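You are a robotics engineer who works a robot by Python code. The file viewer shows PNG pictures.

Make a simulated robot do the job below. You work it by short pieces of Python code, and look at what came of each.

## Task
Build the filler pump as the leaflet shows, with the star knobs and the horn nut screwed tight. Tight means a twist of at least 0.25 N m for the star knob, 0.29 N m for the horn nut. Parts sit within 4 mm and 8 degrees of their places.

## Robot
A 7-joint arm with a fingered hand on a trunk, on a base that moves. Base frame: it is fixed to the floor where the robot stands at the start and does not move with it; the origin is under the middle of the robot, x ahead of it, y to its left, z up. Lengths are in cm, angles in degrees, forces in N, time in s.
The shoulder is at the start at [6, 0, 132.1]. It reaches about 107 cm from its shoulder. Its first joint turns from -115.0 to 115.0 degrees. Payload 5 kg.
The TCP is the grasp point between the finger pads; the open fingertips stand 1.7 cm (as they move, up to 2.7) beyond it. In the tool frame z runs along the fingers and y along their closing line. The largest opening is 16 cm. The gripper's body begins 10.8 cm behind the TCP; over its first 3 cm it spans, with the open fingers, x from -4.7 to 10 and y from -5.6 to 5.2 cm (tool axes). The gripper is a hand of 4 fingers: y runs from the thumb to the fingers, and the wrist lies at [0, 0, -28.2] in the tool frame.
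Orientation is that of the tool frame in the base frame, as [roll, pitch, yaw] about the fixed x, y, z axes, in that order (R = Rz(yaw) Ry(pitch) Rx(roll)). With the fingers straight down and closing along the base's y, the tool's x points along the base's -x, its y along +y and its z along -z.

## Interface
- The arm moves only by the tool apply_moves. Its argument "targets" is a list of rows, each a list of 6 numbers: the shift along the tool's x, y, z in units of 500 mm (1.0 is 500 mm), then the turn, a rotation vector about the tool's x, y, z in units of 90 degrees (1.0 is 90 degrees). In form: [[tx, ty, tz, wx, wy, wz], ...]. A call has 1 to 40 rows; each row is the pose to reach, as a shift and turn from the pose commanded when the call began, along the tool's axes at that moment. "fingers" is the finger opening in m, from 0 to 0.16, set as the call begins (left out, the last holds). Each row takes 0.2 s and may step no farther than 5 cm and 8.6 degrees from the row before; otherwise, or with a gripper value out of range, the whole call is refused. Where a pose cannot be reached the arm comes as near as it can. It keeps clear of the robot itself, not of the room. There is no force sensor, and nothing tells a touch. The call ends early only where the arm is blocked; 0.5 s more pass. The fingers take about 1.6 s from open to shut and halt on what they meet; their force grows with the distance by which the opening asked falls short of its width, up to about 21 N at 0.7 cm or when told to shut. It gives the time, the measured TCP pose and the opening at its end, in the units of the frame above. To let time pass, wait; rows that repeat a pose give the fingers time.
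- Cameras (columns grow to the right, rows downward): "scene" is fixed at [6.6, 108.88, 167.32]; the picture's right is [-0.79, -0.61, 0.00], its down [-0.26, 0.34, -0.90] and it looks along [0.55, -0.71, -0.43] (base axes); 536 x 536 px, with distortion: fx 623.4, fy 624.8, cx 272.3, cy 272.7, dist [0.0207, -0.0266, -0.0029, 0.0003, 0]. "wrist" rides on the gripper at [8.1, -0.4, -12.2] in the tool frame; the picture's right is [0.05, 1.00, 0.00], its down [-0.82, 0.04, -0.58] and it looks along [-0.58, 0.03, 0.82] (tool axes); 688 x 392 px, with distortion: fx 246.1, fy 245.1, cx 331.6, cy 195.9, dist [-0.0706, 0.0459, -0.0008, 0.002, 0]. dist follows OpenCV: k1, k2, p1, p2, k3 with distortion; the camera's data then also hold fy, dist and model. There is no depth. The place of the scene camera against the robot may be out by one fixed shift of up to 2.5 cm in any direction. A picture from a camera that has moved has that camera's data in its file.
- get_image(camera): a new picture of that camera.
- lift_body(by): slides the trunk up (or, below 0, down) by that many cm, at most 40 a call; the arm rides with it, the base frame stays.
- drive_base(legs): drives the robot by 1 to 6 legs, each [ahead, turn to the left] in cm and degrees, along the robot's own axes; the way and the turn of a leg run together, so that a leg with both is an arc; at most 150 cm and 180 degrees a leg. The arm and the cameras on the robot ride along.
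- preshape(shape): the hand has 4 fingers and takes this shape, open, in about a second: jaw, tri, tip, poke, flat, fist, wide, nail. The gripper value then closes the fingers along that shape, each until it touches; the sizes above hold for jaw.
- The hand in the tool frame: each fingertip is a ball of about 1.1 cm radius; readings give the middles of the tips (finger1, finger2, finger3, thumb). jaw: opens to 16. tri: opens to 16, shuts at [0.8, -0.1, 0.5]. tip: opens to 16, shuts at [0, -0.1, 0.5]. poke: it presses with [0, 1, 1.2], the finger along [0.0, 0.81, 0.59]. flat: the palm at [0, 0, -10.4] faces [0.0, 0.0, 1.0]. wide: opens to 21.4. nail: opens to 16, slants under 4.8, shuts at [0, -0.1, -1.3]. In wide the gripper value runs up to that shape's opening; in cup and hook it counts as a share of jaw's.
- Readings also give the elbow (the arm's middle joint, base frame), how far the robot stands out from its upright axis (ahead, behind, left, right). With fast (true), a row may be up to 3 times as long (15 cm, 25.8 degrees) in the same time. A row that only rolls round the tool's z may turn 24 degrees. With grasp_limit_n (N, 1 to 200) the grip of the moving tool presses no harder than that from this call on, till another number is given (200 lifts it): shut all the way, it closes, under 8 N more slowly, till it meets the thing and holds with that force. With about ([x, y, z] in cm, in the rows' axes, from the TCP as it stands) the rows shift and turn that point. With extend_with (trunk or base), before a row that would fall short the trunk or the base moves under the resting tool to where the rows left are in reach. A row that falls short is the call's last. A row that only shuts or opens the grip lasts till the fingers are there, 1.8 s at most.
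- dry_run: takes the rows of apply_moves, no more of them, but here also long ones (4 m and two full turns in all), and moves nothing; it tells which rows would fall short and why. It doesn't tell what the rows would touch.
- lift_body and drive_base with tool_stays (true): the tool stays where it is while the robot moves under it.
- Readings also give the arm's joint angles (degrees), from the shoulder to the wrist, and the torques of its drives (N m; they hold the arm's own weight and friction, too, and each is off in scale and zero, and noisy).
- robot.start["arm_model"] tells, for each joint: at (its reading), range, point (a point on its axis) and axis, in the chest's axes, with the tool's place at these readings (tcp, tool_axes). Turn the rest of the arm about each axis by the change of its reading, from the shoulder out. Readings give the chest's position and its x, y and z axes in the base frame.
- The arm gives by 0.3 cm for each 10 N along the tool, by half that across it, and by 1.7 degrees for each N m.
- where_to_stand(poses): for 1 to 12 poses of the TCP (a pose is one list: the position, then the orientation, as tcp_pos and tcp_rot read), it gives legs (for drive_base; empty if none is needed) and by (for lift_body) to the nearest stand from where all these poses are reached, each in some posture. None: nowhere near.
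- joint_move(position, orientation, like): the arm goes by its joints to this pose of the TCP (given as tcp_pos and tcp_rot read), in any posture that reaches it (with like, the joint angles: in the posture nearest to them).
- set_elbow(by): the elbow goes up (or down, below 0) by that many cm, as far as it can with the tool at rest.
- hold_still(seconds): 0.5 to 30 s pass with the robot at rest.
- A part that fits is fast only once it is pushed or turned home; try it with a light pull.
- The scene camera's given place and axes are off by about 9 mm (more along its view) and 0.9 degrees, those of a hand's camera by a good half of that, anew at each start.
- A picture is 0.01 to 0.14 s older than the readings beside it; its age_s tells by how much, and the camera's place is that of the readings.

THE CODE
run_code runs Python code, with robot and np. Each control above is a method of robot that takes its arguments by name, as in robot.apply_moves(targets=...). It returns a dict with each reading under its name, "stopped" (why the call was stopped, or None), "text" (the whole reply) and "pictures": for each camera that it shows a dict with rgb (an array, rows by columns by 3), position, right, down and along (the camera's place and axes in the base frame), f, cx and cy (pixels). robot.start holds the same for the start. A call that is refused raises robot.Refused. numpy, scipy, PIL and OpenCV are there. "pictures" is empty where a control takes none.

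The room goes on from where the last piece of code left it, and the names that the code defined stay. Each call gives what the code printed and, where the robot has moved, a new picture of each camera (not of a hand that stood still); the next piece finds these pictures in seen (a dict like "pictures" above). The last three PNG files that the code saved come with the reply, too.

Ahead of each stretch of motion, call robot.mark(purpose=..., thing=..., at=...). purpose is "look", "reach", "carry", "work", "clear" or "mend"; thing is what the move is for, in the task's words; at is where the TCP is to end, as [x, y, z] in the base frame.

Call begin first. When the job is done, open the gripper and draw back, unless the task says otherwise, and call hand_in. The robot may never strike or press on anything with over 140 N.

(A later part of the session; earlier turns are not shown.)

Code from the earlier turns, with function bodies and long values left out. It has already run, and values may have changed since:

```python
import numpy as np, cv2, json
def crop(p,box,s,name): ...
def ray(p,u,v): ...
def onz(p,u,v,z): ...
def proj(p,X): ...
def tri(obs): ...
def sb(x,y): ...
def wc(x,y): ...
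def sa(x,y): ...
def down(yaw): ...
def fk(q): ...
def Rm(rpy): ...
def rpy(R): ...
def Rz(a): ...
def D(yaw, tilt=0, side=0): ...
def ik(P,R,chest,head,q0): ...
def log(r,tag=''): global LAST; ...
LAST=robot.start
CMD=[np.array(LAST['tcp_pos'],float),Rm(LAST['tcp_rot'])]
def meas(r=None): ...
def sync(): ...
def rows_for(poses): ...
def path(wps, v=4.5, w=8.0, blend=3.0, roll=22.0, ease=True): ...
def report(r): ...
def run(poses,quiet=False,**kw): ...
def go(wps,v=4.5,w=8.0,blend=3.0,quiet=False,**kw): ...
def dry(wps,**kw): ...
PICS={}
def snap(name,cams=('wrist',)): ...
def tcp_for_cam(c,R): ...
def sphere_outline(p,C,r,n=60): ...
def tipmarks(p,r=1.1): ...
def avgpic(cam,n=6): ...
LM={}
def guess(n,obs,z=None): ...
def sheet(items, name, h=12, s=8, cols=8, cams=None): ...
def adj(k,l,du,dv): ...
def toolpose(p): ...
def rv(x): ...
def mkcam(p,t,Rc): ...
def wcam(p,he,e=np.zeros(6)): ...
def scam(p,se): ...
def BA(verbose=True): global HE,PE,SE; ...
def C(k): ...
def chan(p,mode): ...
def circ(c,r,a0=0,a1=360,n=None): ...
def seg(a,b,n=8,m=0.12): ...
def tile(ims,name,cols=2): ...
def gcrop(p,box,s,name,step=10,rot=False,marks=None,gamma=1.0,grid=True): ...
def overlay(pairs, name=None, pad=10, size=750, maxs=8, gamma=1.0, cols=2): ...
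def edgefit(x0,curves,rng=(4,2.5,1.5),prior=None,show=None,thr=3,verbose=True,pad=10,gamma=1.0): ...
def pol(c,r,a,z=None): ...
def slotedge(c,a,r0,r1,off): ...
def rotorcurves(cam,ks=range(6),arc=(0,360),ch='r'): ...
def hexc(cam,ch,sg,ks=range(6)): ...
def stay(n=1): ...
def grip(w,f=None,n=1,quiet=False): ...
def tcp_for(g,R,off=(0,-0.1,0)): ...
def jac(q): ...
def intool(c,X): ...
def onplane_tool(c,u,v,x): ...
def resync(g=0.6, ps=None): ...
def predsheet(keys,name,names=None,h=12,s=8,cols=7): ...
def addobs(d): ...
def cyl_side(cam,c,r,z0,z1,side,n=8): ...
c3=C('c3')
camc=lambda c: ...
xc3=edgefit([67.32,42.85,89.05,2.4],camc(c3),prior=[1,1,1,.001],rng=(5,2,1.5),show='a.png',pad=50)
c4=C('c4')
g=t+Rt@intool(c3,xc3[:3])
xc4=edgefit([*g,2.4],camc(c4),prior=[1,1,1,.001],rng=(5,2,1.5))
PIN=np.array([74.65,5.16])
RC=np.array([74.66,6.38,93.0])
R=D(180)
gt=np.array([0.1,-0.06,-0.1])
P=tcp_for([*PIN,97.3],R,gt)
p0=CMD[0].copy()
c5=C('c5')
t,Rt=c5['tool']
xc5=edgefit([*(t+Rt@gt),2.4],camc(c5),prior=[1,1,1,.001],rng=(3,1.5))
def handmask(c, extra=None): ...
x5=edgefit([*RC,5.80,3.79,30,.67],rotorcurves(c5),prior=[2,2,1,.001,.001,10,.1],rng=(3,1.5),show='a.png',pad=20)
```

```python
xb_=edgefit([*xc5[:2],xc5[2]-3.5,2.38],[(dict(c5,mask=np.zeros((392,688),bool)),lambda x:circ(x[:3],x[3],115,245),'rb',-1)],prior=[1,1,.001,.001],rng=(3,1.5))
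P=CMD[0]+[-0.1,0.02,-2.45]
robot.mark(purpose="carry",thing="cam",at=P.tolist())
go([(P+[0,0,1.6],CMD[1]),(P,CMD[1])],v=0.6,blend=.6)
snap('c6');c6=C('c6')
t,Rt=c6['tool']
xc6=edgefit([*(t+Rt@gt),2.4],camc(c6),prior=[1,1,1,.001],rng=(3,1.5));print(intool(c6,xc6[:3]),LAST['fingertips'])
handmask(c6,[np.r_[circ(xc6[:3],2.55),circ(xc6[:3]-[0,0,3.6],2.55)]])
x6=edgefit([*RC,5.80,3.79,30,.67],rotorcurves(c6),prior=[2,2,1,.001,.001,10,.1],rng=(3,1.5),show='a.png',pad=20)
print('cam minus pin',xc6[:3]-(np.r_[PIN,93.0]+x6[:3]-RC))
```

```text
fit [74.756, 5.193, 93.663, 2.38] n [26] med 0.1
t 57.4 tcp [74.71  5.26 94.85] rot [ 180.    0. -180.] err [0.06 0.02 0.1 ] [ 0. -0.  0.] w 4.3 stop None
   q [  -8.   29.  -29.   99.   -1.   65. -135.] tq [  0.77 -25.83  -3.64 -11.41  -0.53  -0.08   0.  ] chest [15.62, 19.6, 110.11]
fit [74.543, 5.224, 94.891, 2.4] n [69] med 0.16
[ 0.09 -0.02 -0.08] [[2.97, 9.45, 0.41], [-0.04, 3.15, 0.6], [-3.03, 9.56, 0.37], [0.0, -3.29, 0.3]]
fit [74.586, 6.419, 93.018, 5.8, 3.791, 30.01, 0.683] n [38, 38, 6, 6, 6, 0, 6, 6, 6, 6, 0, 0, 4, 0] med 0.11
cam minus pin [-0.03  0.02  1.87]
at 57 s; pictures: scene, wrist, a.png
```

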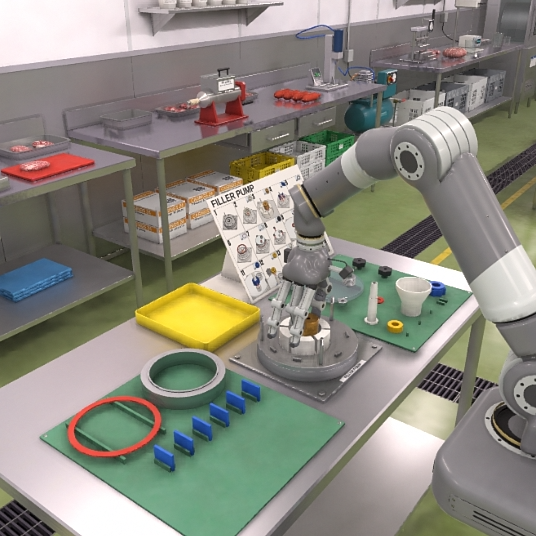

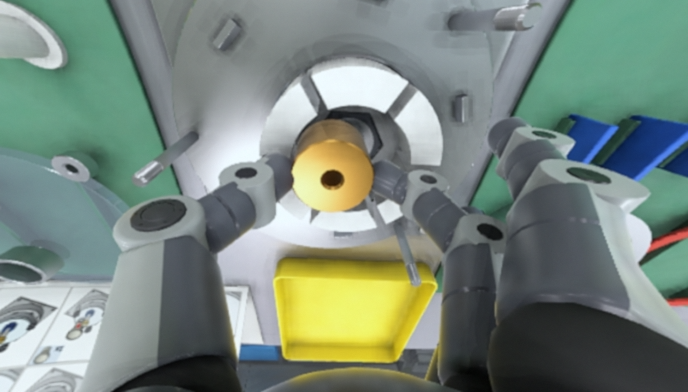

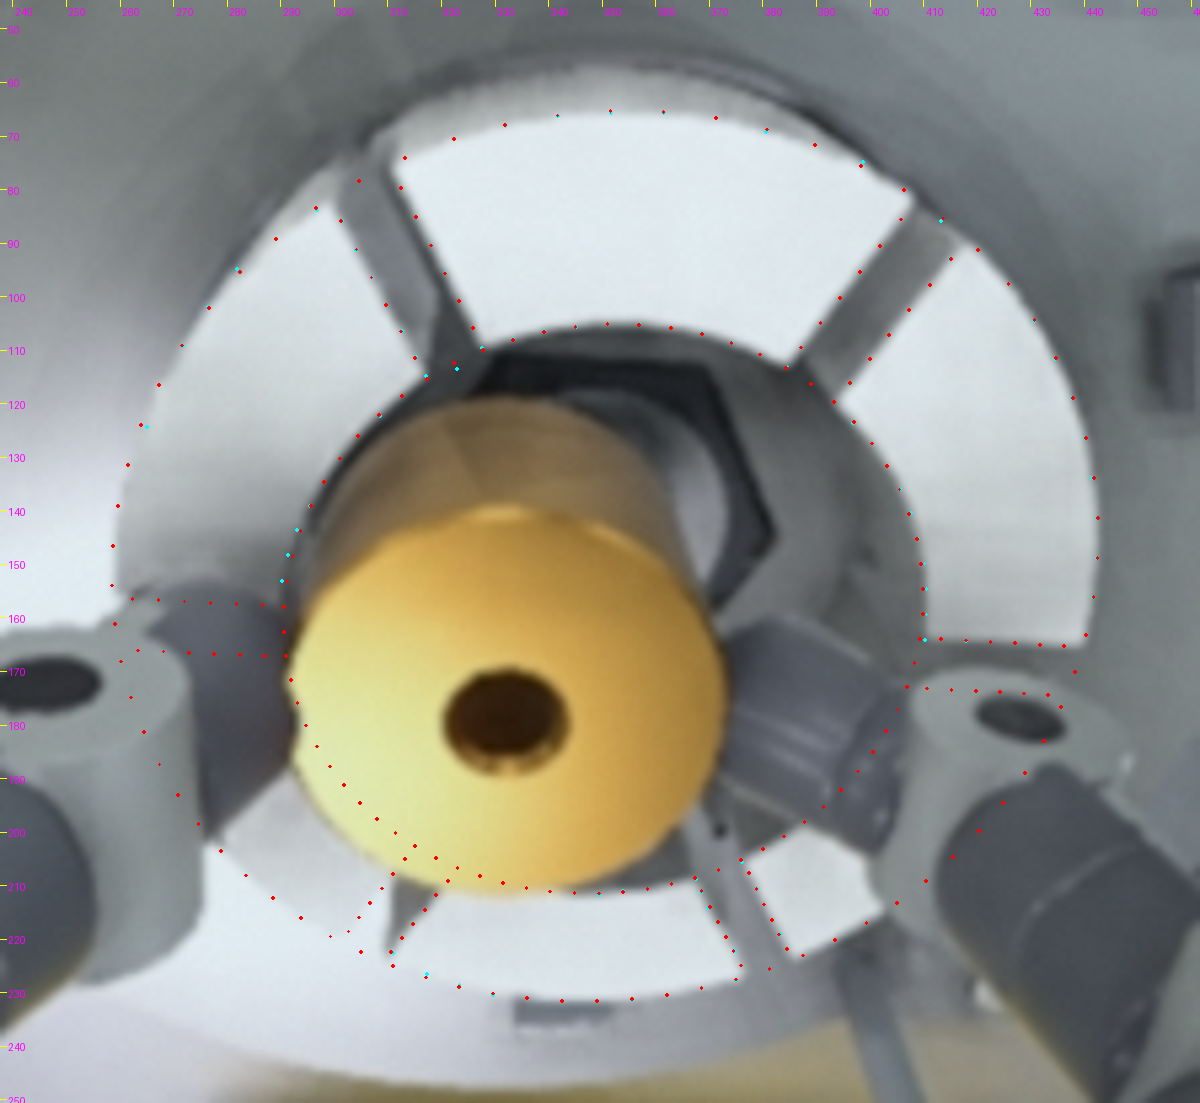

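```python
robot.mark(purpose="clear",thing="cam",at=(CMD[0]+[0,0,5]).tolist())
grip(5.6)
go([(CMD[0]+[0,0,5],CMD[1])],v=2,blend=1.5)
snap('c7',('wrist','scene'));c7=handmask(C('c7'))
x7=edgefit([*RC,5.80,3.79,30,.67],rotorcurves(c7),prior=[2,2,1,.001,.001,10,.1],rng=(3,1.5))
xc7=edgefit([*PIN,92.9,2.4],camc(c7)+camc(C('c7_s')),prior=[1,1,1,.001],rng=(6,3,1.5),show='a.png',pad=30)
print('cam minus pin',xc7[:3]-(np.r_[PIN,93.0]+x7[:3]-RC))
```

```text
t 58.7 tcp [74.68  5.17 94.7 ] rot [-179.9   -0.1 -180. ] err [ 0.03 -0.07 -0.05] [-0.1  0.1  0. ] w 5.96 stop None
   q [  -8.   29.  -28.   99.   -1.   65. -135.] tq [  1.03 -25.4   -2.74 -11.85  -0.28   0.07  -0.04] chest [15.64, 19.58, 110.09]
   tips [[3.0, 12.26, -1.29], [-0.02, 3.79, 0.59], [-3.05, 12.28, -1.34], [0.05, -4.46, 0.36]]
t 59.9 tcp [74.81  5.23 99.76] rot [ 180.    -0.1 -180. ] err [ 0.16 -0.01  0.01] [0.  0.1 0. ] w 5.54 stop None
   q [  -8.   26.  -29.   97.   -6.   72. -136.] tq [  0.44 -24.58  -2.77 -12.68  -0.38   0.08  -0.02] chest [15.63, 19.59, 110.1]
fit [74.695, 6.377, 93.017, 5.8, 3.79, 30.03, 0.663] n [42, 69, 4, 6, 6, 6, 6, 6, 6, 6, 6, 6, 6, 2] med 0.13
fit [74.71, 5.255, 92.88, 2.4] n [72, 57] med 0.11
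cam minus pin [ 0.03  0.1  -0.14]
at 60 s; pictures: scene, wrist, a.png
```

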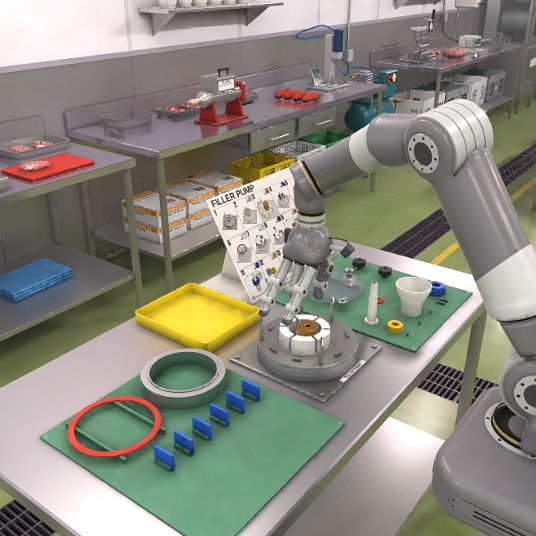

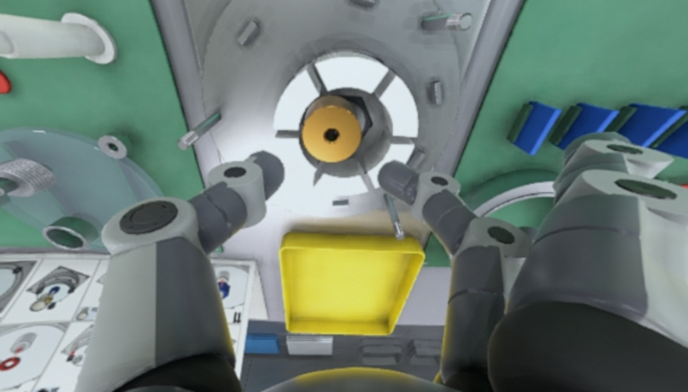

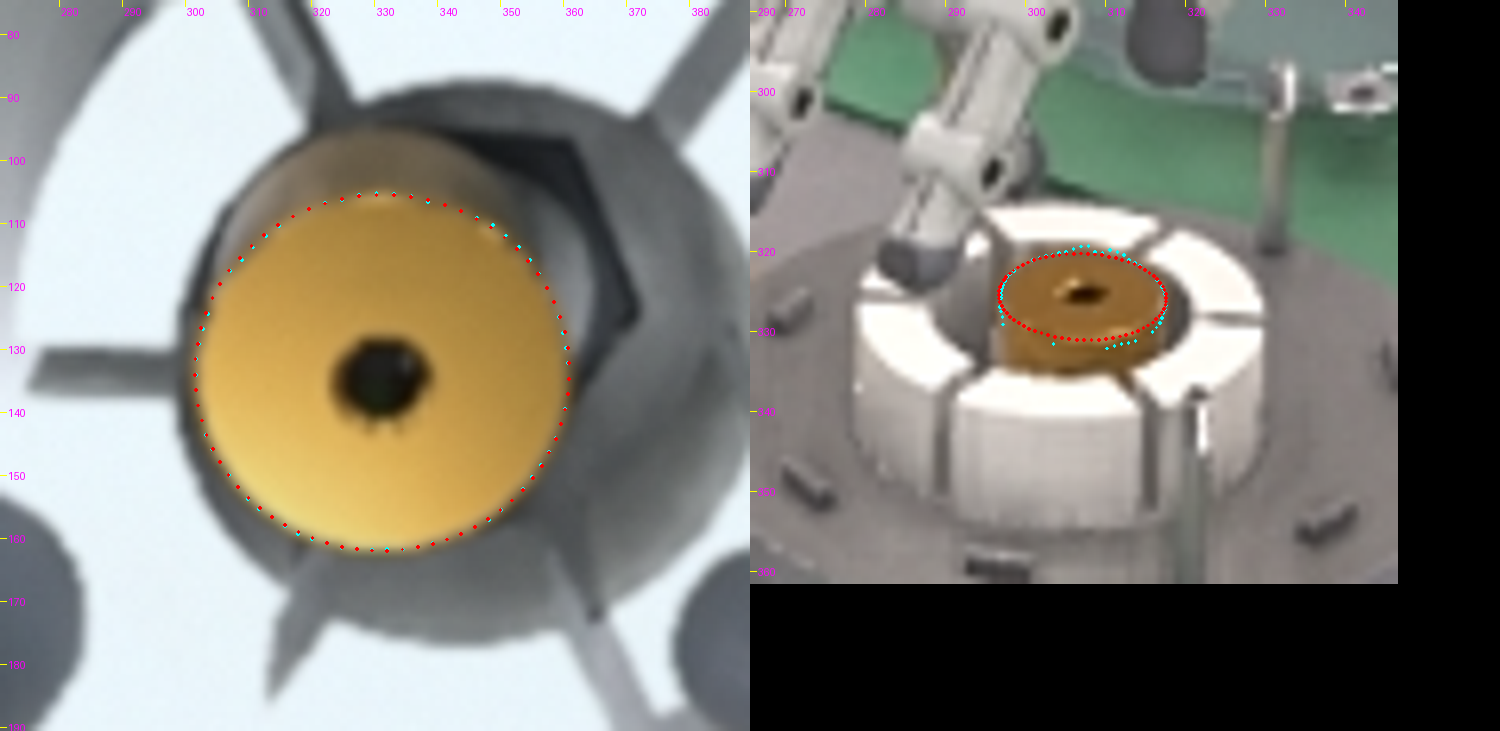

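```python
cc1,cc2,cr,cs=handmask(C('c1')),handmask(C('c2')),handmask(C('r1')),C('c7_s')
def vtop(x):
    # x: cx,cy,ztop,L,T,ang -> 4 corners of the top face (ccw)
    a=np.radians(x[5]);u=np.array([np.cos(a),np.sin(a),0]);n=np.array([-np.sin(a),np.cos(a),0]);c=np.array(x[:3])
    return [c+u*x[3]/2*i+n*x[4]/2*j for i,j in ((1,-1),(1,1),(-1,1),(-1,-1))]
def vanec(cam,ch='r',sg=0):
    return [(cam,lambda x,k=k:seg(vtop(x)[k],vtop(x)[(k+1)%4],10 if k%2 else 3,.1 if k%2 else .3),ch,sg) for k in range(4)]
def vanecb(cam):
    cam.setdefault('_',0);return [(c[0],c[1],'b',-1) for c in vanec(cam)]
_chan=chan
def chan(p,mode):
    return p['rgb'][...,2].astype(float) if mode=='b' else _chan(p,mode)
VN=[]
for i in range(6):
    y=26.2+5.2*i
    x=edgefit([74.6,y,89.05,4.55,.5,0],vanecb(cc1)+vanecb(cs)+(vanecb(cc2) if i>=3 else [])+(vanecb(cr) if i<=2 else []),prior=[1,1,.3,.3,.1,5],rng=(3,2,1.5),show='a.png' if i==4 else None)
    VN.append(x)
print(onz(cs,*sa(612,160),89.1),onz(cs,*sa(475,165),89.1),onz(cs,*sa(442,178),89.1))
print(onz(cs,*sa(338,385),86.7),onz(cs,*sa(150,405),86.7),onz(cs,*sa(178,400),86.7))
gcrop(cs,(60,340,235,470),7,'b.png',10)
```

```text
fit [74.682, 26.224, 89.126, 4.606, 0.626, -0.102] n [3, 10, 3, 10, 3, 10, 3, 10, 2, 10, 3, 8] med 0.13
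fit [74.708, 31.208, 89.094, 4.62, 0.58, 0.04] n [3, 10, 3, 10, 3, 10, 3, 10, 0, 10, 3, 7] med 0.1
fit [74.707, 36.228, 89.107, 4.568, 0.596, 0.089] n [3, 10, 3, 10, 3, 10, 3, 10, 3, 10, 3, 10] med 0.11
fit [74.053, 42.049, 90.004, 4.389, 0.619, -0.058] n [0, 6, 2, 0, 3, 10, 3, 10, 0, 0, 0, 0] med 0.11
fit [74.583, 47.039, 88.792, 4.29, 0.5, -1.259] n [0, 6, 1, 0, 1, 4, 0, 0, 0, 0, 0, 0] med 0.12
fit [74.61, 52.265, 88.743, 4.552, 0.533, -13.241] n [0, 0, 0, 2, 0, 4, 0, 0, 0, 0, 0, 0] med 0.16
[89.33 31.22 89.1 ] [94.86 35.95 89.1 ] [95.38 37.83 89.1 ]
[89.28 50.42 86.7 ] [95.34 56.78 86.7 ] [94.57 55.75 86.7 ]
at 60 s; pictures: a.png, b.png
```

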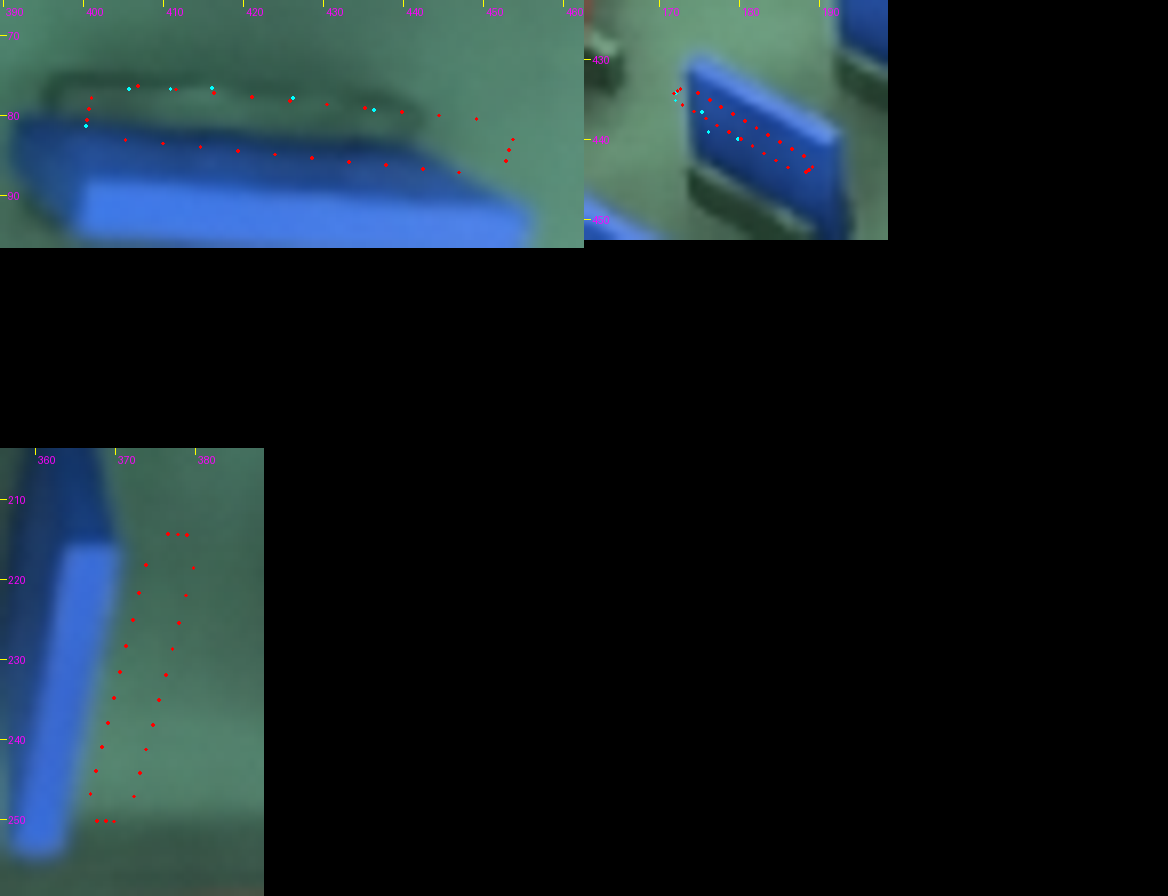

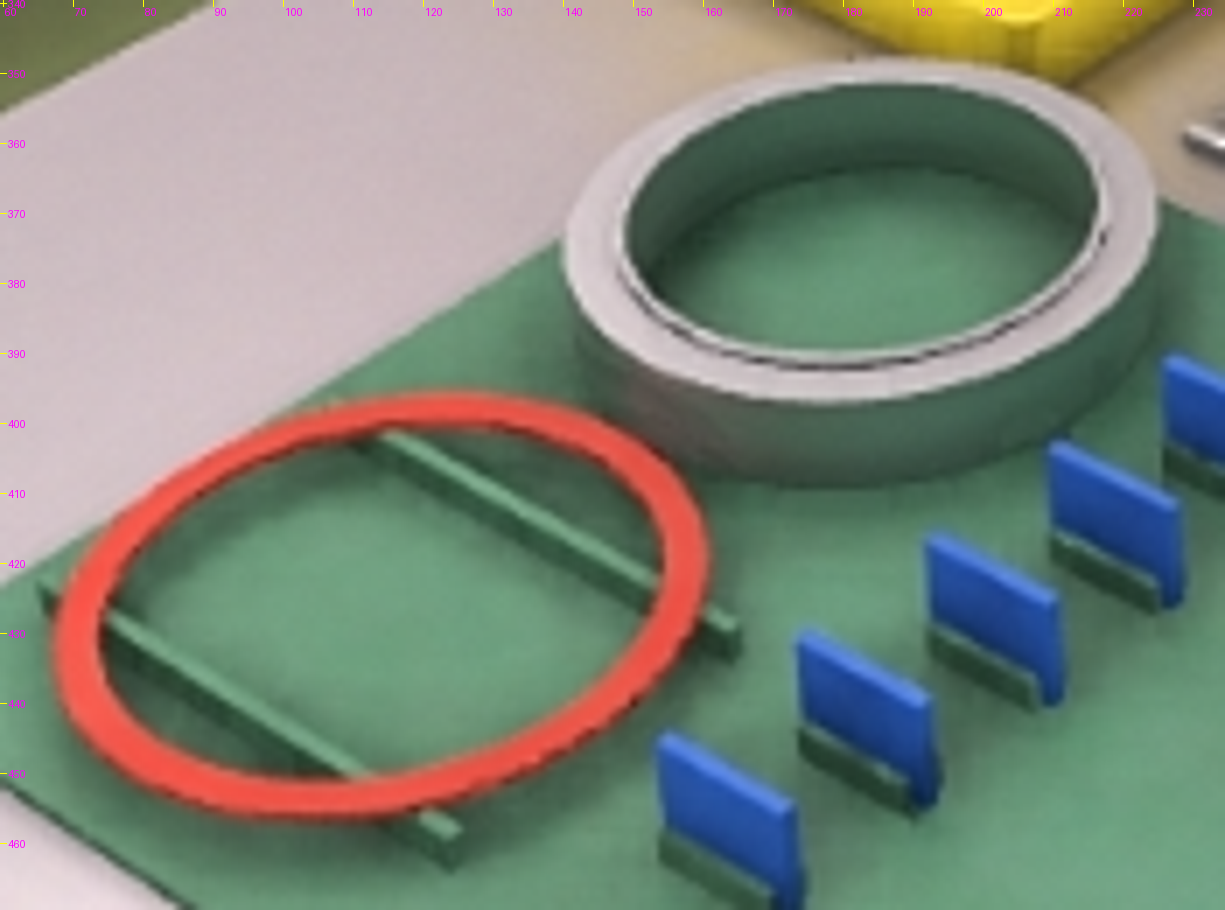

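```python
VN=[]
cc3,cc4=handmask(C('c3')),handmask(C('c4'))
for i in range(6):
    y=26.21+5.0*i
    x=edgefit([74.7,y,89.1,4.6,.57,0],vanecb(cc1)+vanecb(cs)+(vanecb(cc2)+vanecb(cc3) if i>=3 else [])+(vanecb(cr) if i<=2 else []),prior=[1,1,.3,.3,.1,5],rng=(3,2,1.5),show='a.png' if i==4 else None)
    VN.append(x)
xg=edgefit([89.3,50.5,86.8,8.75,7.5],[(c,lambda x,j=j:circ(x[:3],x[j]),'rg',s) for c in (cs,cc1,cc2,cc4) for j,s in ((3,-1),(4,1))],rng=(6,3,1.5))
xring=edgefit([89.3,31.0,89.1,7.2,8.9,88.8],[(c,lambda x:circ(x[:3],x[3]),'green',-1) for c in (cs,cc1,cc2,cc4,cr)]+[(c,lambda x:circ([*x[:2],x[5]],x[4]),'green',1) for c in (cs,cc1,cc2,cc4,cr)],rng=(5,3,1.5),show='b.png')
```

```text
fit [74.68, 26.226, 89.126, 4.6, 0.626, -0.025] n [3, 10, 3, 10, 3, 10, 3, 10, 2, 10, 3, 8] med 0.17
fit [74.706, 31.209, 89.095, 4.618, 0.58, 0.029] n [3, 10, 3, 10, 3, 10, 3, 10, 0, 10, 3, 7] med 0.1
fit [74.706, 36.227, 89.106, 4.567, 0.596, 0.082] n [3, 10, 3, 10, 3, 10, 3, 10, 3, 10, 3, 10] med 0.18
fit [74.78, 41.17, 89.022, 4.604, 0.59, 0.484] n [3, 10, 3, 10, 3, 10, 3, 10, 3, 10, 3, 10, 0, 6] med 0.17
fit [74.773, 46.212, 89.053, 4.617, 0.583, 0.098] n [3, 10, 3, 10, 3, 10, 3, 10, 3, 10, 3, 10, 3, 10] med 0.1
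fit [74.778, 51.233, 89.058, 4.574, 0.592, 0.355] n [3, 10, 3, 8, 3, 10, 3, 10, 3, 0, 0, 4, 0, 0] med 0.09
fit [89.29, 50.232, 86.975, 8.876, 7.518] n [72, 72, 23, 27, 48, 51, 45, 48] med 0.26
fit [89.218, 31.21, 89.107, 7.034, 9.108, 88.799] n [72, 16, 28, 35, 23, 55, 18, 20, 22, 13] med 0.19
at 60 s; pictures: a.png
```

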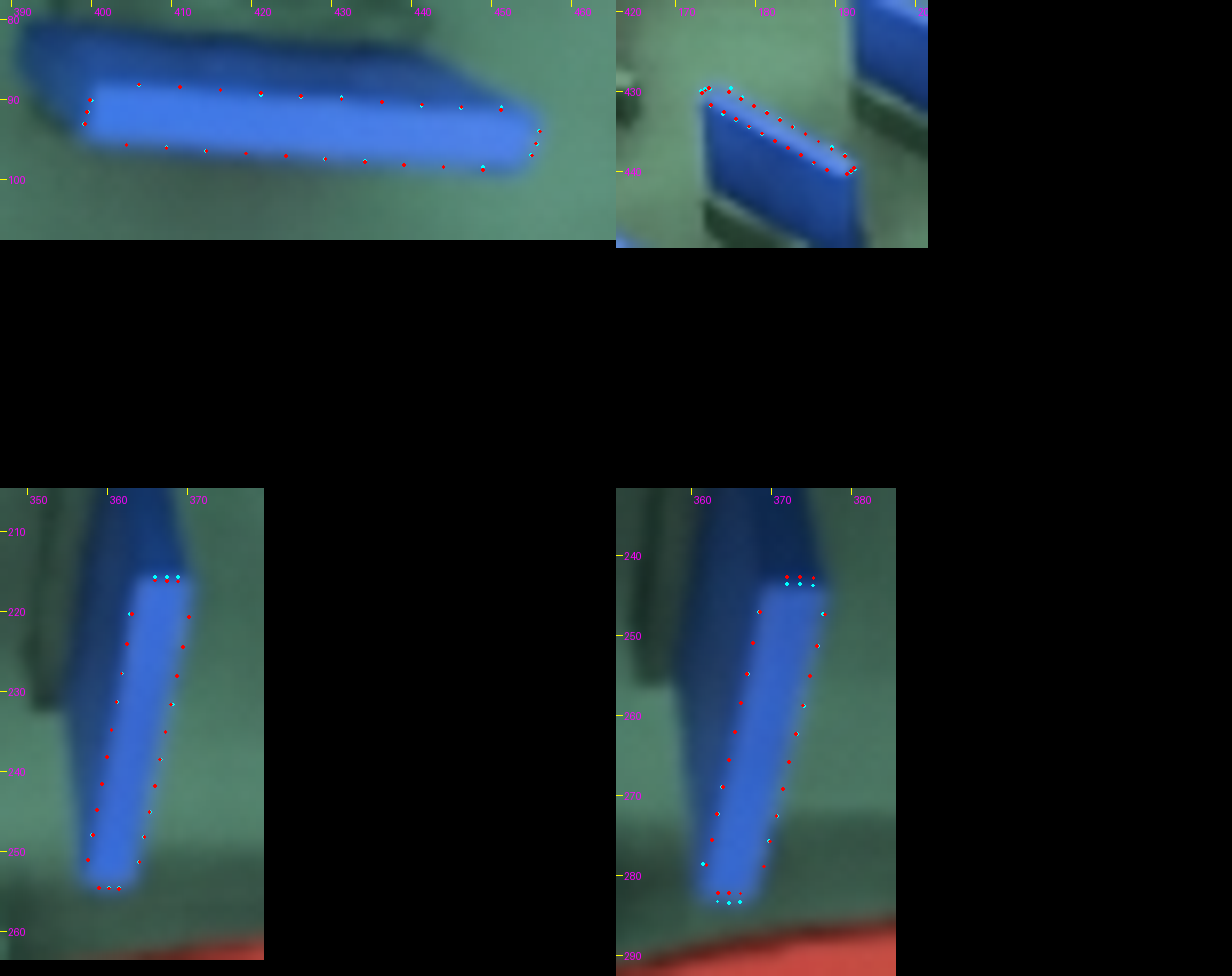

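```python
resync(0.5,PICS['c7'])
R=D(180);P=tcp_for([74.75,51.23,92.0],R)
robot.mark(purpose="reach",thing="vane 1 of 6",at=[P[0],P[1],89.0])
go([([74.7,26,100],R),(P+[0,0,3.0],R),(P,R)],v=4.2,blend=5,fingers=0.022)
snap('v1a',('wrist','scene'));c=handmask(C('v1a'));print(LAST['fingertips'])
x=edgefit(VN[5],vanecb(c),prior=[1,1,.001,.3,.1,5],rng=(4,2,1.5),show='a.png',pad=50);print(intool(c,x[:3]))
```

```text
t 63.0 tcp [74.72 51.57 92.04] rot [-179.9   -0.2  180. ] err [-0.03  0.24  0.04] [-0.1  0.2  0. ] w 2.07 stop None
   q [-44.  39. -19.  85.  -5.  68. -87.] tq [  1.02 -30.74  -2.24 -11.93  -0.22  -0.11  -0.05] chest [15.63, 19.61, 110.08]
[[2.95, 12.44, -1.5], [-0.02, 2.22, 0.69], [-3.04, 12.49, -1.54], [-0.05, -2.31, 0.38]]
fit [74.698, 51.278, 89.058, 4.599, 0.566, 0.817] n [3, 10, 3, 10] med 0.1
[-0.   -0.21  2.86]
at 63 s; pictures: scene, wrist, a.png
```

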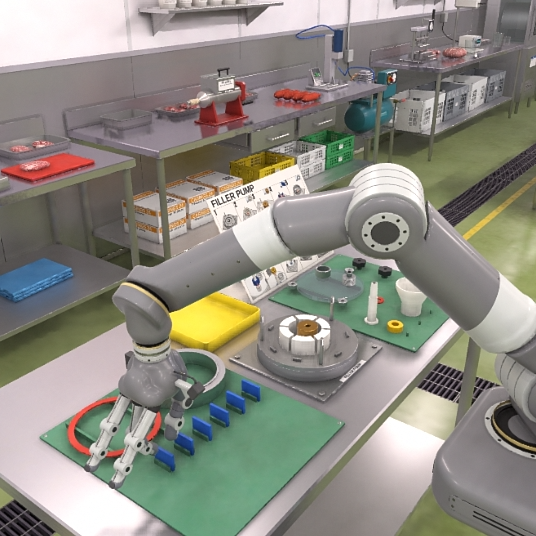

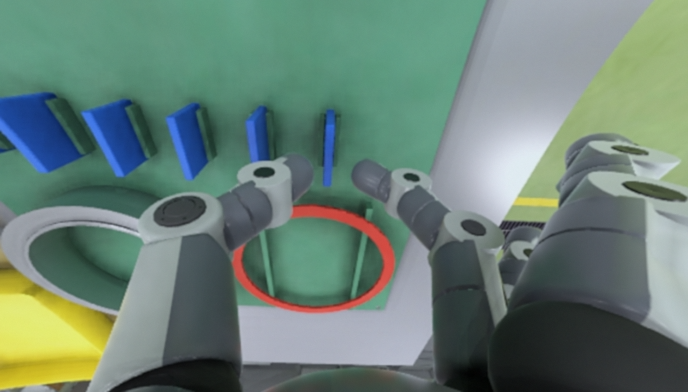

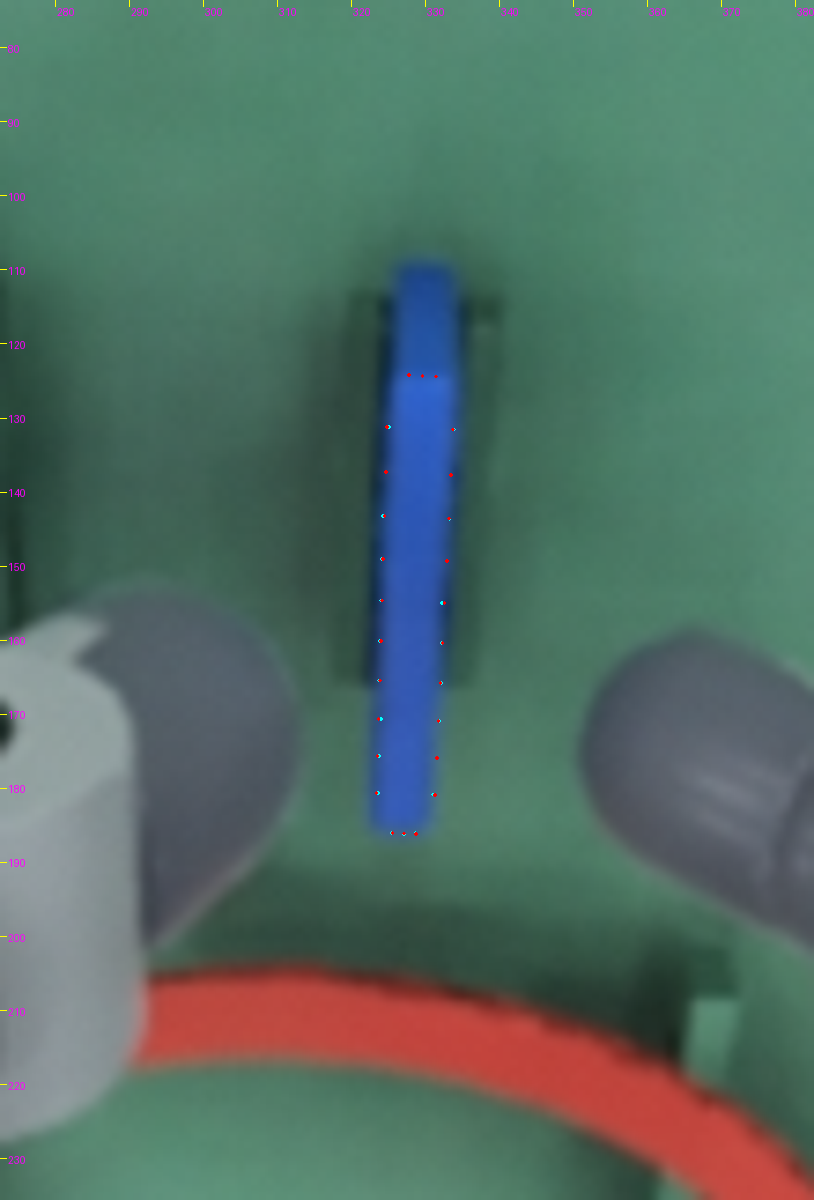

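```python
P=CMD[0]+[0,-0.15,-3.05]
go([(P,CMD[1])],v=1.2,blend=1)
grip(0,10)
snap('v1b')
robot.mark(purpose="carry",thing="vane 1 of 6",at=[71,8,94.9])
go([(CMD[0]+[0,0,5],CMD[1])],v=1.5,blend=1.5)
snap('v1c',('wrist','scene'));print(LAST['fingertips'])
tile([gcrop(PICS['v1b'],(270,100,400,240),5.5,None,10),gcrop(PICS['v1c'],(270,100,400,240),5.5,None,10)],'a.png')
gcrop(PICS['v1c_s'],(90,380,220,490),8,'b.png',10);
```

```text
t 64.2 tcp [74.6  51.17 88.95] rot [-180.    -0.1  180. ] err [-0.15 -0.01  0.  ] [-0.   0.1 -0. ] w 2.07 stop None
   q [-45.  41. -19.  86.  -2.  64. -87.] tq [  0.37 -31.21  -2.6  -11.6   -0.18  -0.13   0.01] chest [15.63, 19.6, 110.12]
t 65.7 tcp [74.59 51.2  88.95] rot [-180.    -0.1  180. ] err [-0.16  0.02  0.  ] [-0.   0.1 -0. ] w 0.24 stop None
   q [-45.  41. -19.  86.  -2.  64. -87.] tq [  0.78 -30.92  -2.95 -11.62  -0.36  -0.09  -0.01] chest [15.63, 19.61, 110.11]
   tips [[3.04, 11.45, -0.71], [0.04, 0.95, 0.56], [-3.0, 11.37, -0.68], [0.02, -1.42, 0.46]]
t 67.1 tcp [74.68 51.22 93.98] rot [-180.    -0.1  180. ] err [-0.07  0.04  0.03] [-0.   0.1 -0. ] w 0.29 stop None
   q [-45.  38. -20.  85.  -6.  71. -88.] tq [  0.62 -29.85  -2.45 -12.75  -0.33   0.02  -0.04] chest [15.63, 19.6, 110.11]
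[[2.97, 9.66, 0.43], [0.04, 0.95, 0.56], [-3.02, 9.43, 0.28], [0.02, -1.42, 0.46]]
at 67 s; pictures: scene, wrist, a.png, b.png
```

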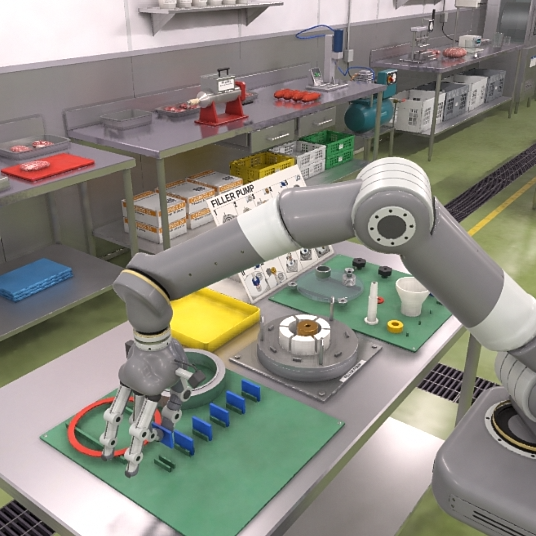

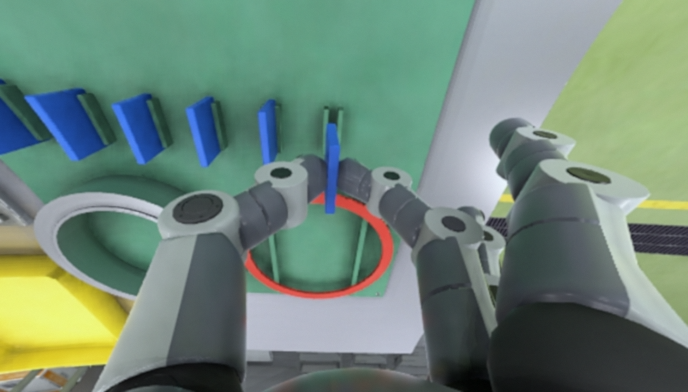

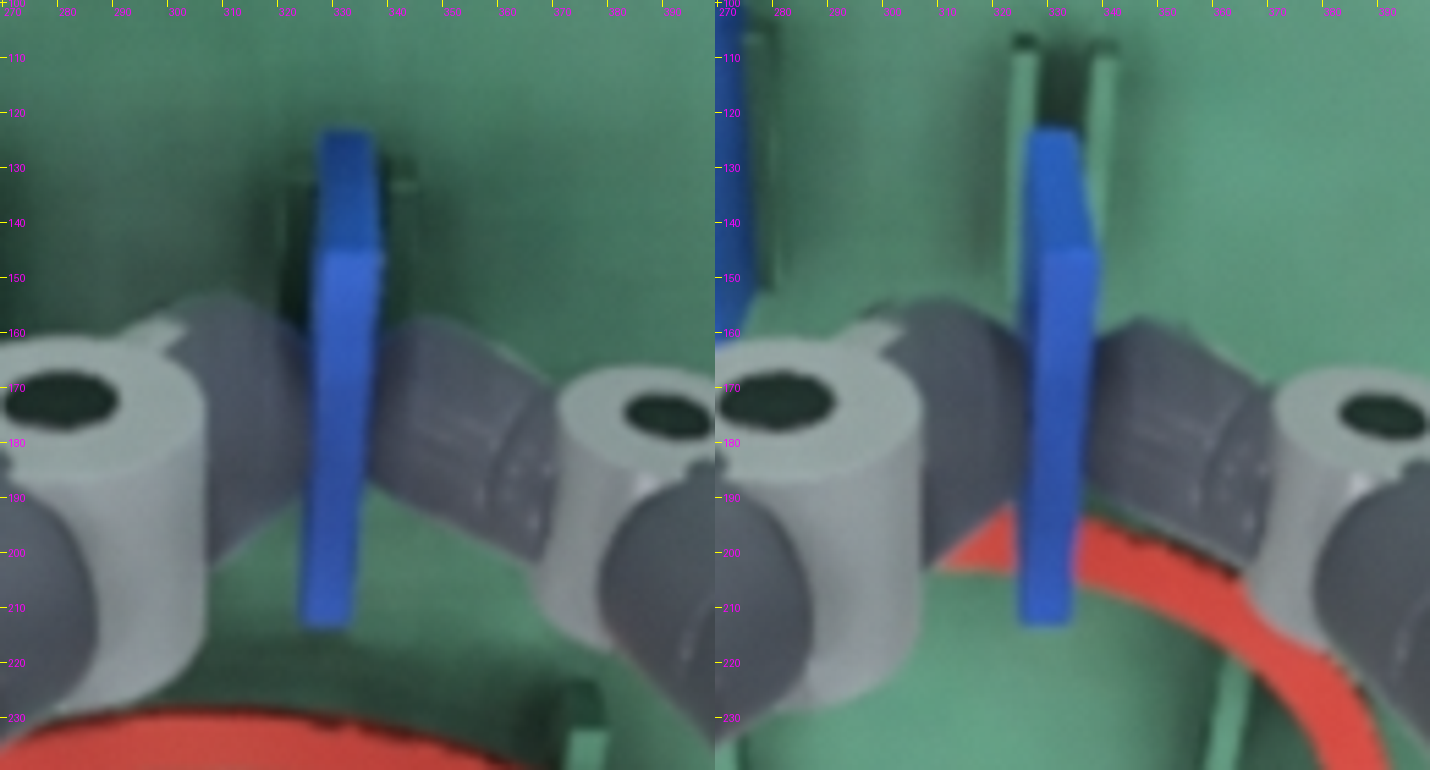

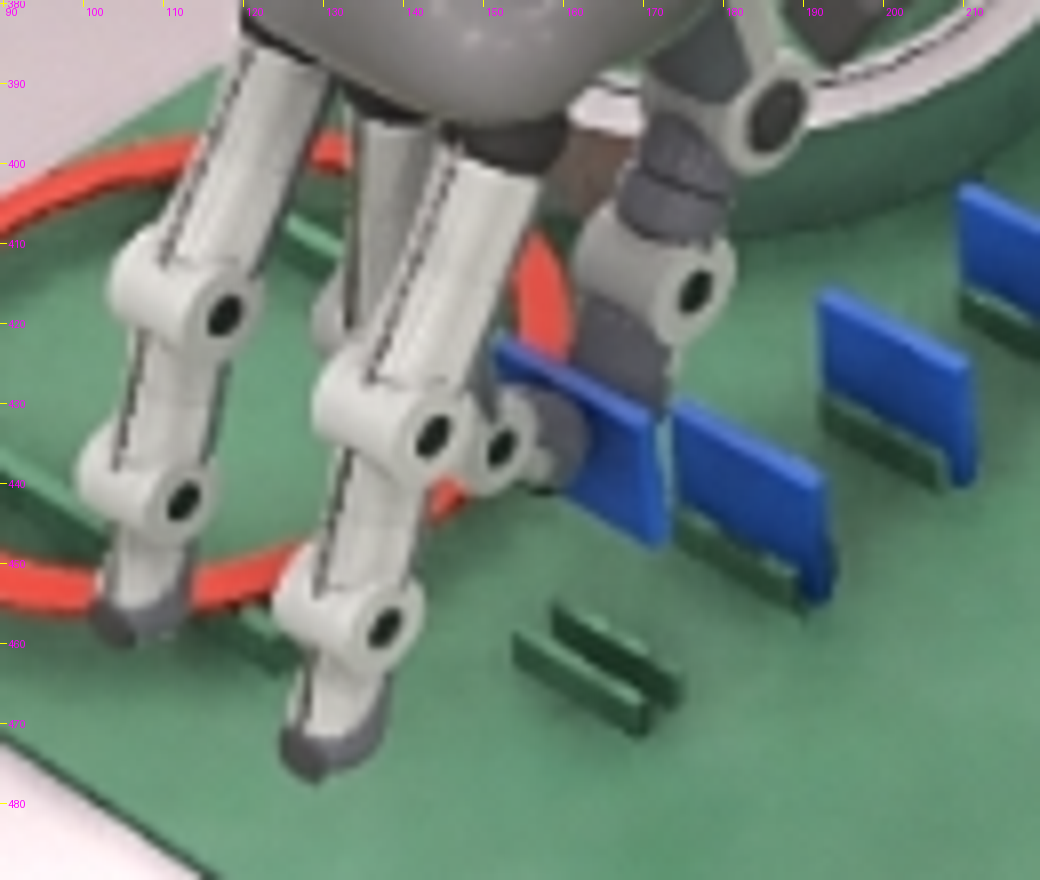

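```python
VL,VT,VH=4.6,0.57,3.6
def vbox(x,dims=None):
    # x: top centre (3) and rotation vector (deg) in a frame with z down; returns corner function
    L,T,H=dims or (VL,VT,VH);Rv=rv(x[3:6])
    return lambda i,j,k: np.array(x[:3])+Rv@np.array([i*L/2,j*T/2,k*H])
def vane_in_hand(c,x0,show=None,cs=None,free=False):
    t,R=c['tool'];c=dict(c);c.pop('mask',None)
    def E(a,b,n=8,m=.1):
        def f(x):
            B=vbox(x,tuple(x[6:9]));return (seg(B(*a),B(*b),n,m))@R.T+t
        return f
    cy=(R.T@(c['position']-t));x0=np.r_[x0[:6],VL,VT,VH]
    def curves(x):
        n=rv(x[3:6])[:,1];side=(cy-x[:3])@n   # which broad face the camera sees
        L=[]
        for j in (-1,1):
            vis=side*j>VT/2
            L.append((c,E((1,j,1),(1,j,0),6,.15),'b' if vis else 'blue',0))
            L.append((c,E((1,j,0),(-1,j,0),14,.05),'b' if vis else 'blue',0))
        L+=[(c,E((1,-1,1),(1,1,1),3,.3),'blue',0),(c,E((1,-1,0),(1,1,0),3,.3),'b',0),(c,E((-1,-1,0),(-1,1,0),3,.3),'blue',0)]
        if cs is not None:
            L+=[(cs,E((1,-1,1),(1,-1,0),6,.15),'blue',0),(cs,E((1,1,1),(0,1,1),6,.15),'blue',0),(cs,E((1,-1,0),(-1,-1,0),8,.15),'blue',0)]
        return L
    pr=[.5,.5,.5,10,10,10]+([.2,.1,.2] if free else [.001]*3)
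    x=edgefit(x0,curves(x0),prior=pr,rng=(4,2.5),verbose=False)
    x=edgefit(x,curves(x),prior=pr,rng=(2,1.5),show=show,pad=12)
    return x
xb0=vane_in_hand(C('v1b'),[0,-.15,-.15,0,0,0],free=True)
xv=vane_in_hand(C('v1c'),[0,-.1,-.15,3,0,0],show='a.png',free=True)
B=vbox(xv,tuple(xv[6:9]));print('bottom centre',B(0,0,1))
CAMC=np.array([74.67,5.2]);STUDS=[LM[k][:2] for k in('st1','st2','st3')]
def vane_r(al,gap=0.0,camc=None):
    u=np.array([np.cos(np.radians(al)),np.sin(np.radians(al))]);n=np.array([-u[1],u[0]]);e=(CAMC if camc is None else camc)-RC[:2]
    lat=max(0,abs(e@n)-VT/2);return e@u+np.sqrt(2.4**2-lat**2)+gap+VL/2
for al in range(30,360,60):
    r=vane_r(al);c=pol(RC,r,al)[:2]
    out=[np.linalg.norm(pol(RC,r+VL/2,al)[:2]+s*VT/2*np.array([-np.sin(np.radians(al)),np.cos(np.radians(al))])-CAMC) for s in(-1,1)]
    print(al,round(r,2),'outer',round(max(out),2),[(ps,[ (D(ps)[:2,:2].T@(s-c)).round(1).tolist() for s in STUDS]) for ps in (al%180,al%180+180)])
```

```text
fit [-0.174, -0.022, -0.475, 4.229, 22.801, -1.548, 6.754, 0.563, 1.431] n [6, 14, 6, 14, 3, 3, 3] med 0.11
fit [-0.111, 0.029, -0.076, 7.63, -0.247, -0.301, 4.659, 0.573, 3.418] n [4, 14, 3, 14, 3, 3, 3] med 0.11
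bottom centre [-0.13 -0.42  3.31]
30 4.0 outer 7.01 [(30, [[-9.9, 10.1], [-8.2, -8.9], [5.8, -0.8]]), (210, [[9.9, -10.1], [8.2, 8.9], [-5.8, 0.8]])]
90 3.52 outer 7.01 [(90, [[-15.2, -0.0], [2.1, -8.1], [2.0, 8.1]]), (270, [[15.2, 0.0], [-2.1, 8.1], [-2.0, -8.1]])]
150 3.99 outer 7.01 [(150, [[-9.8, -10.1], [5.8, 0.8], [-8.2, 8.9]]), (330, [[9.8, 10.1], [-5.8, -0.8], [8.2, -8.9]])]
210 5.16 outer 7.01 [(30, [[-0.7, 10.1], [0.9, -8.9], [14.9, -0.8]]), (210, [[0.7, -10.1], [-0.9, 8.9], [-14.9, 0.8]])]
270 5.88 outer 7.01 [(90, [[-5.8, -0.0], [11.5, -8.1], [11.4, 8.1]]), (270, [[5.8, 0.0], [-11.5, 8.1], [-11.4, -8.1]])]
330 5.18 outer 7.01 [(150, [[-0.6, -10.1], [15.0, 0.8], [1.0, 8.9]]), (330, [[0.6, 10.1], [-15.0, -0.8], [-1.0, -8.9]])]
at 67 s; pictures: a.png
```

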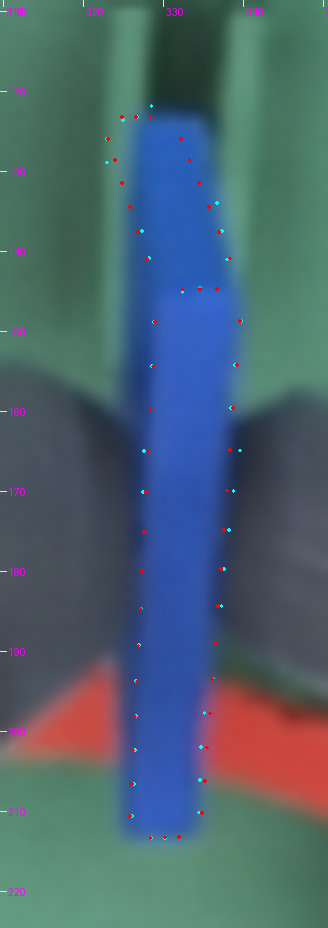

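```python
_chan2=chan
def chan(p,mode):
    if mode=='bg': a=p['rgb'].astype(float);return a[...,2]-a[...,1]
    return _chan2(p,mode)
import itertools
def box_curves(cam,corner,x,creases=True,skip=()):
    # corner(x)-> function (i,j,k)-> world point; i,j in +-1, k in 0,1 (0 = top)
    B=corner(x);o=cam['position'];cen=(B(1,1,0)+B(-1,-1,1))/2
    def facec(ax,v):
        idx=[[-1,1],[-1,1],[0,1]];idx[ax]=[v];return np.mean([B(*q) for q in itertools.product(*idx)],0)
    vis={(ax,v):(o-facec(ax,v))@(facec(ax,v)-cen)>0 for ax,vs in enumerate(([-1,1],[-1,1],[0,1])) for v in vs}
    L=[];vals=[[-1,1],[-1,1],[0,1]]
    for ax in range(3):
        o1,o2=[a for a in range(3) if a!=ax]
        for v1 in vals[o1]:
            for v2 in vals[o2]:
                a=[0]*3;a[o1]=v1;a[o2]=v2;b=list(a);a[ax],b[ax]=vals[ax];a,b=tuple(a),tuple(b)
                f1,f2=vis[(o1,v1)],vis[(o2,v2)]
                if not(f1 or f2): continue
                pa,pb=proj(cam,[B(*a),B(*b)]);ln=np.linalg.norm(pb-pa)
                if ln<3: continue
                n=int(np.clip(ln/3,3,16));m=min(.33,2.2/ln)
                nn=np.array([-(pb-pa)[1],(pb-pa)[0]])
                if f1!=f2: ref=proj(cam,cen)[0];ch='bg'
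                elif creases and o2==2 and v2==0: ref=proj(cam,facec(2,0))[0];ch='b'
                else: continue
                sg=1 if (ref-pa)@nn>0 else -1
                L.append((cam,lambda x,a=a,b=b,n=n,m=m:seg(corner(x)(*a),corner(x)(*b),n,m),ch,sg))
    return L
def vane_in_hand(c,x0,show=None,free=False,verbose=True):
    t,R=c['tool'];c=dict(c);c.pop('mask',None)
    x0=np.r_[x0[:6],VL,VT,VH]
    def corner(x):
        B=vbox(x,tuple(x[6:9]));return lambda i,j,k:t+R@B(i,j,k)
    pr=[.5,.5,.3,8,2,5]+([.05,.05,.05] if free else [.001,.02,.001])
    x=edgefit(x0,box_curves(c,corner,x0),prior=pr,rng=(3,2),verbose=False,thr=4)
    x=edgefit(x,box_curves(c,corner,x),prior=pr,rng=(2,1.5),show=show,pad=12,thr=4,verbose=verbose)
    return x
xb0=vane_in_hand(C('v1b'),[-.1,-.1,-.1,0,0,0],free=True,show='b.png')
xv=vane_in_hand(C('v1c'),[-.1,0,-.1,3,0,0],show='a.png',free=True)
B=vbox(xv,tuple(xv[6:9]));print('bottom centre',B(0,0,1))
```

```text
fit [-0.109, -0.02, -0.123, 0.279, -0.606, 0.177, 4.614, 0.553, 3.587] n [13, 16, 16, 3, 3, 3, 10, 7] med 0.15
fit [-0.07, 0.017, -0.151, 2.971, -0.697, -0.36, 4.611, 0.552, 3.594] n [16, 9, 16, 3, 3, 3, 7, 7] med 0.11
bottom centre [-0.11 -0.17  3.44]
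at 67 s; pictures: b.png, a.png
```

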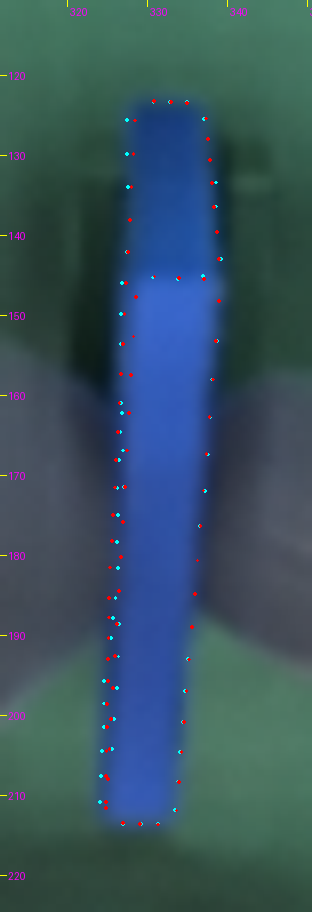

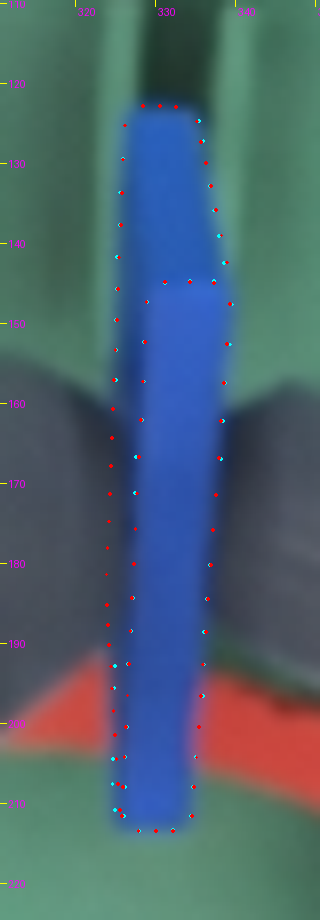

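```python
VT=0.555
def vane_tool(al,psi,xv,ztop,gap,rc=None,da=0):
    rc=RC if rc is None else rc
    rot=np.array(xv[3:6])+[0,0.6,0]
    R=D(psi+da)@rv(rot).T
    top=pol(rc,vane_r(al,gap),al+da,rc[2]+ztop)
    bot=np.array(xv[:3])+rv(xv[3:6])@[0,0,VH]*[0,1,1]+[0,0,0]
    return top-R@np.array(xv[:3]),R
DONE=[]
def vane_pts(c,xv):
    t,R=c['tool'];B=vbox(xv);return np.array([t+R@B(i*1.04,j*1.6,k) for i in(-1,1) for j in(-1,1) for k in(-.02,1.02)])
def vane_look(name,al,psi,xv,show='a.png'):
    snap(name);c=C(name)
    xv=vane_in_hand(c,xv,verbose=False);handmask(c,[vane_pts(c,xv)])
    ks=[k for k in range(6) if 30+60*k not in DONE]
    xr=edgefit([*RC,5.80,3.79,30,.67],rotorcurves(c,ks),prior=[2,2,1,.001,.001,10,.1],rng=(3,1.5),verbose=False)
    t,R=c['tool'];B=vbox(xv);a=np.radians(al+xr[5]-30);u=np.array([np.cos(a),np.sin(a),0]);n=np.array([-u[1],u[0],0])
    loc=lambda X:np.array([(X-xr[:3])@u,(X-xr[:3])@n,X[2]-xr[2]])
    top=loc(t+R@B(0,0,0));b1,b2=loc(t+R@B(1,0,1)),loc(t+R@B(-1,0,1))
    print('rotor',xr[[0,1,2,5]],'vane in hand',xv[:6]);print('  top(r,lat,z)',top,'bottom ends',b1,b2,'gap',round(top[0]-vane_r(al),2))
    if show: overlay([(c,[np.concatenate([f(xr) for _,f,_,_ in rotorcurves(c)]),(np.concatenate([seg(t+R@B(i,j,0),t+R@B(i,j,1),5,0) for i in(1,) for j in(-1,1)]+[seg(t+R@B(1,j,0),t+R@B(-1,j,0),8,0) for j in(-1,1)]),(255,255,0))])],show,pad=8,size=600)
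    return c,xv,xr,top,(b1+b2)/2
def vane_corr(c,xv,xr,al,psi,ztop,gap):
    # command that puts the vane at the wanted place, from this picture
    P,R=vane_tool(al,psi,xv,ztop,gap,xr[:3],xr[5]-30);t,Rt=c['tool']
    dR=R@Rt.T
    return CMD[0]+(P-t),dR@CMD[1]
resync(0.5,PICS['v1c'])
al,psi=150,150
P,R=vane_tool(al,psi,xv,3.6+0.7,0.12)
go([([74.7,40,101.5],D(175)),([P[0],P[1]+2,101.5],R),(P+[0,0,1.5],R),(P,R)],v=3.6,blend=4)
c,xv,xr,top,bot=vane_look('v1d',al,psi,xv)
```

```text
t 70.5 tcp [71.1   8.23 96.87] rot [176.9  -0.1 149.9] err [ 0.06 -0.23 -0.28] [ 0.11 -0.07  0.26] w 0.29 stop None
   q [ -15.   22.  -35.  107.    2.   64. -107.] tq [  0.18 -23.13  -3.13 -11.63  -0.29  -0.07   0.03] chest [15.65, 19.7, 110.07]
rotor [74.6   6.4  93.05 29.9 ] vane in hand [-0.08  0.02 -0.11  3.85 -1.17  0.24]
  top(r,lat,z) [3.87 0.22 3.91] bottom ends [6.11 0.25 0.27] [1.51 0.28 0.36] gap -0.11
at 71 s; pictures: scene, wrist, a.png
```

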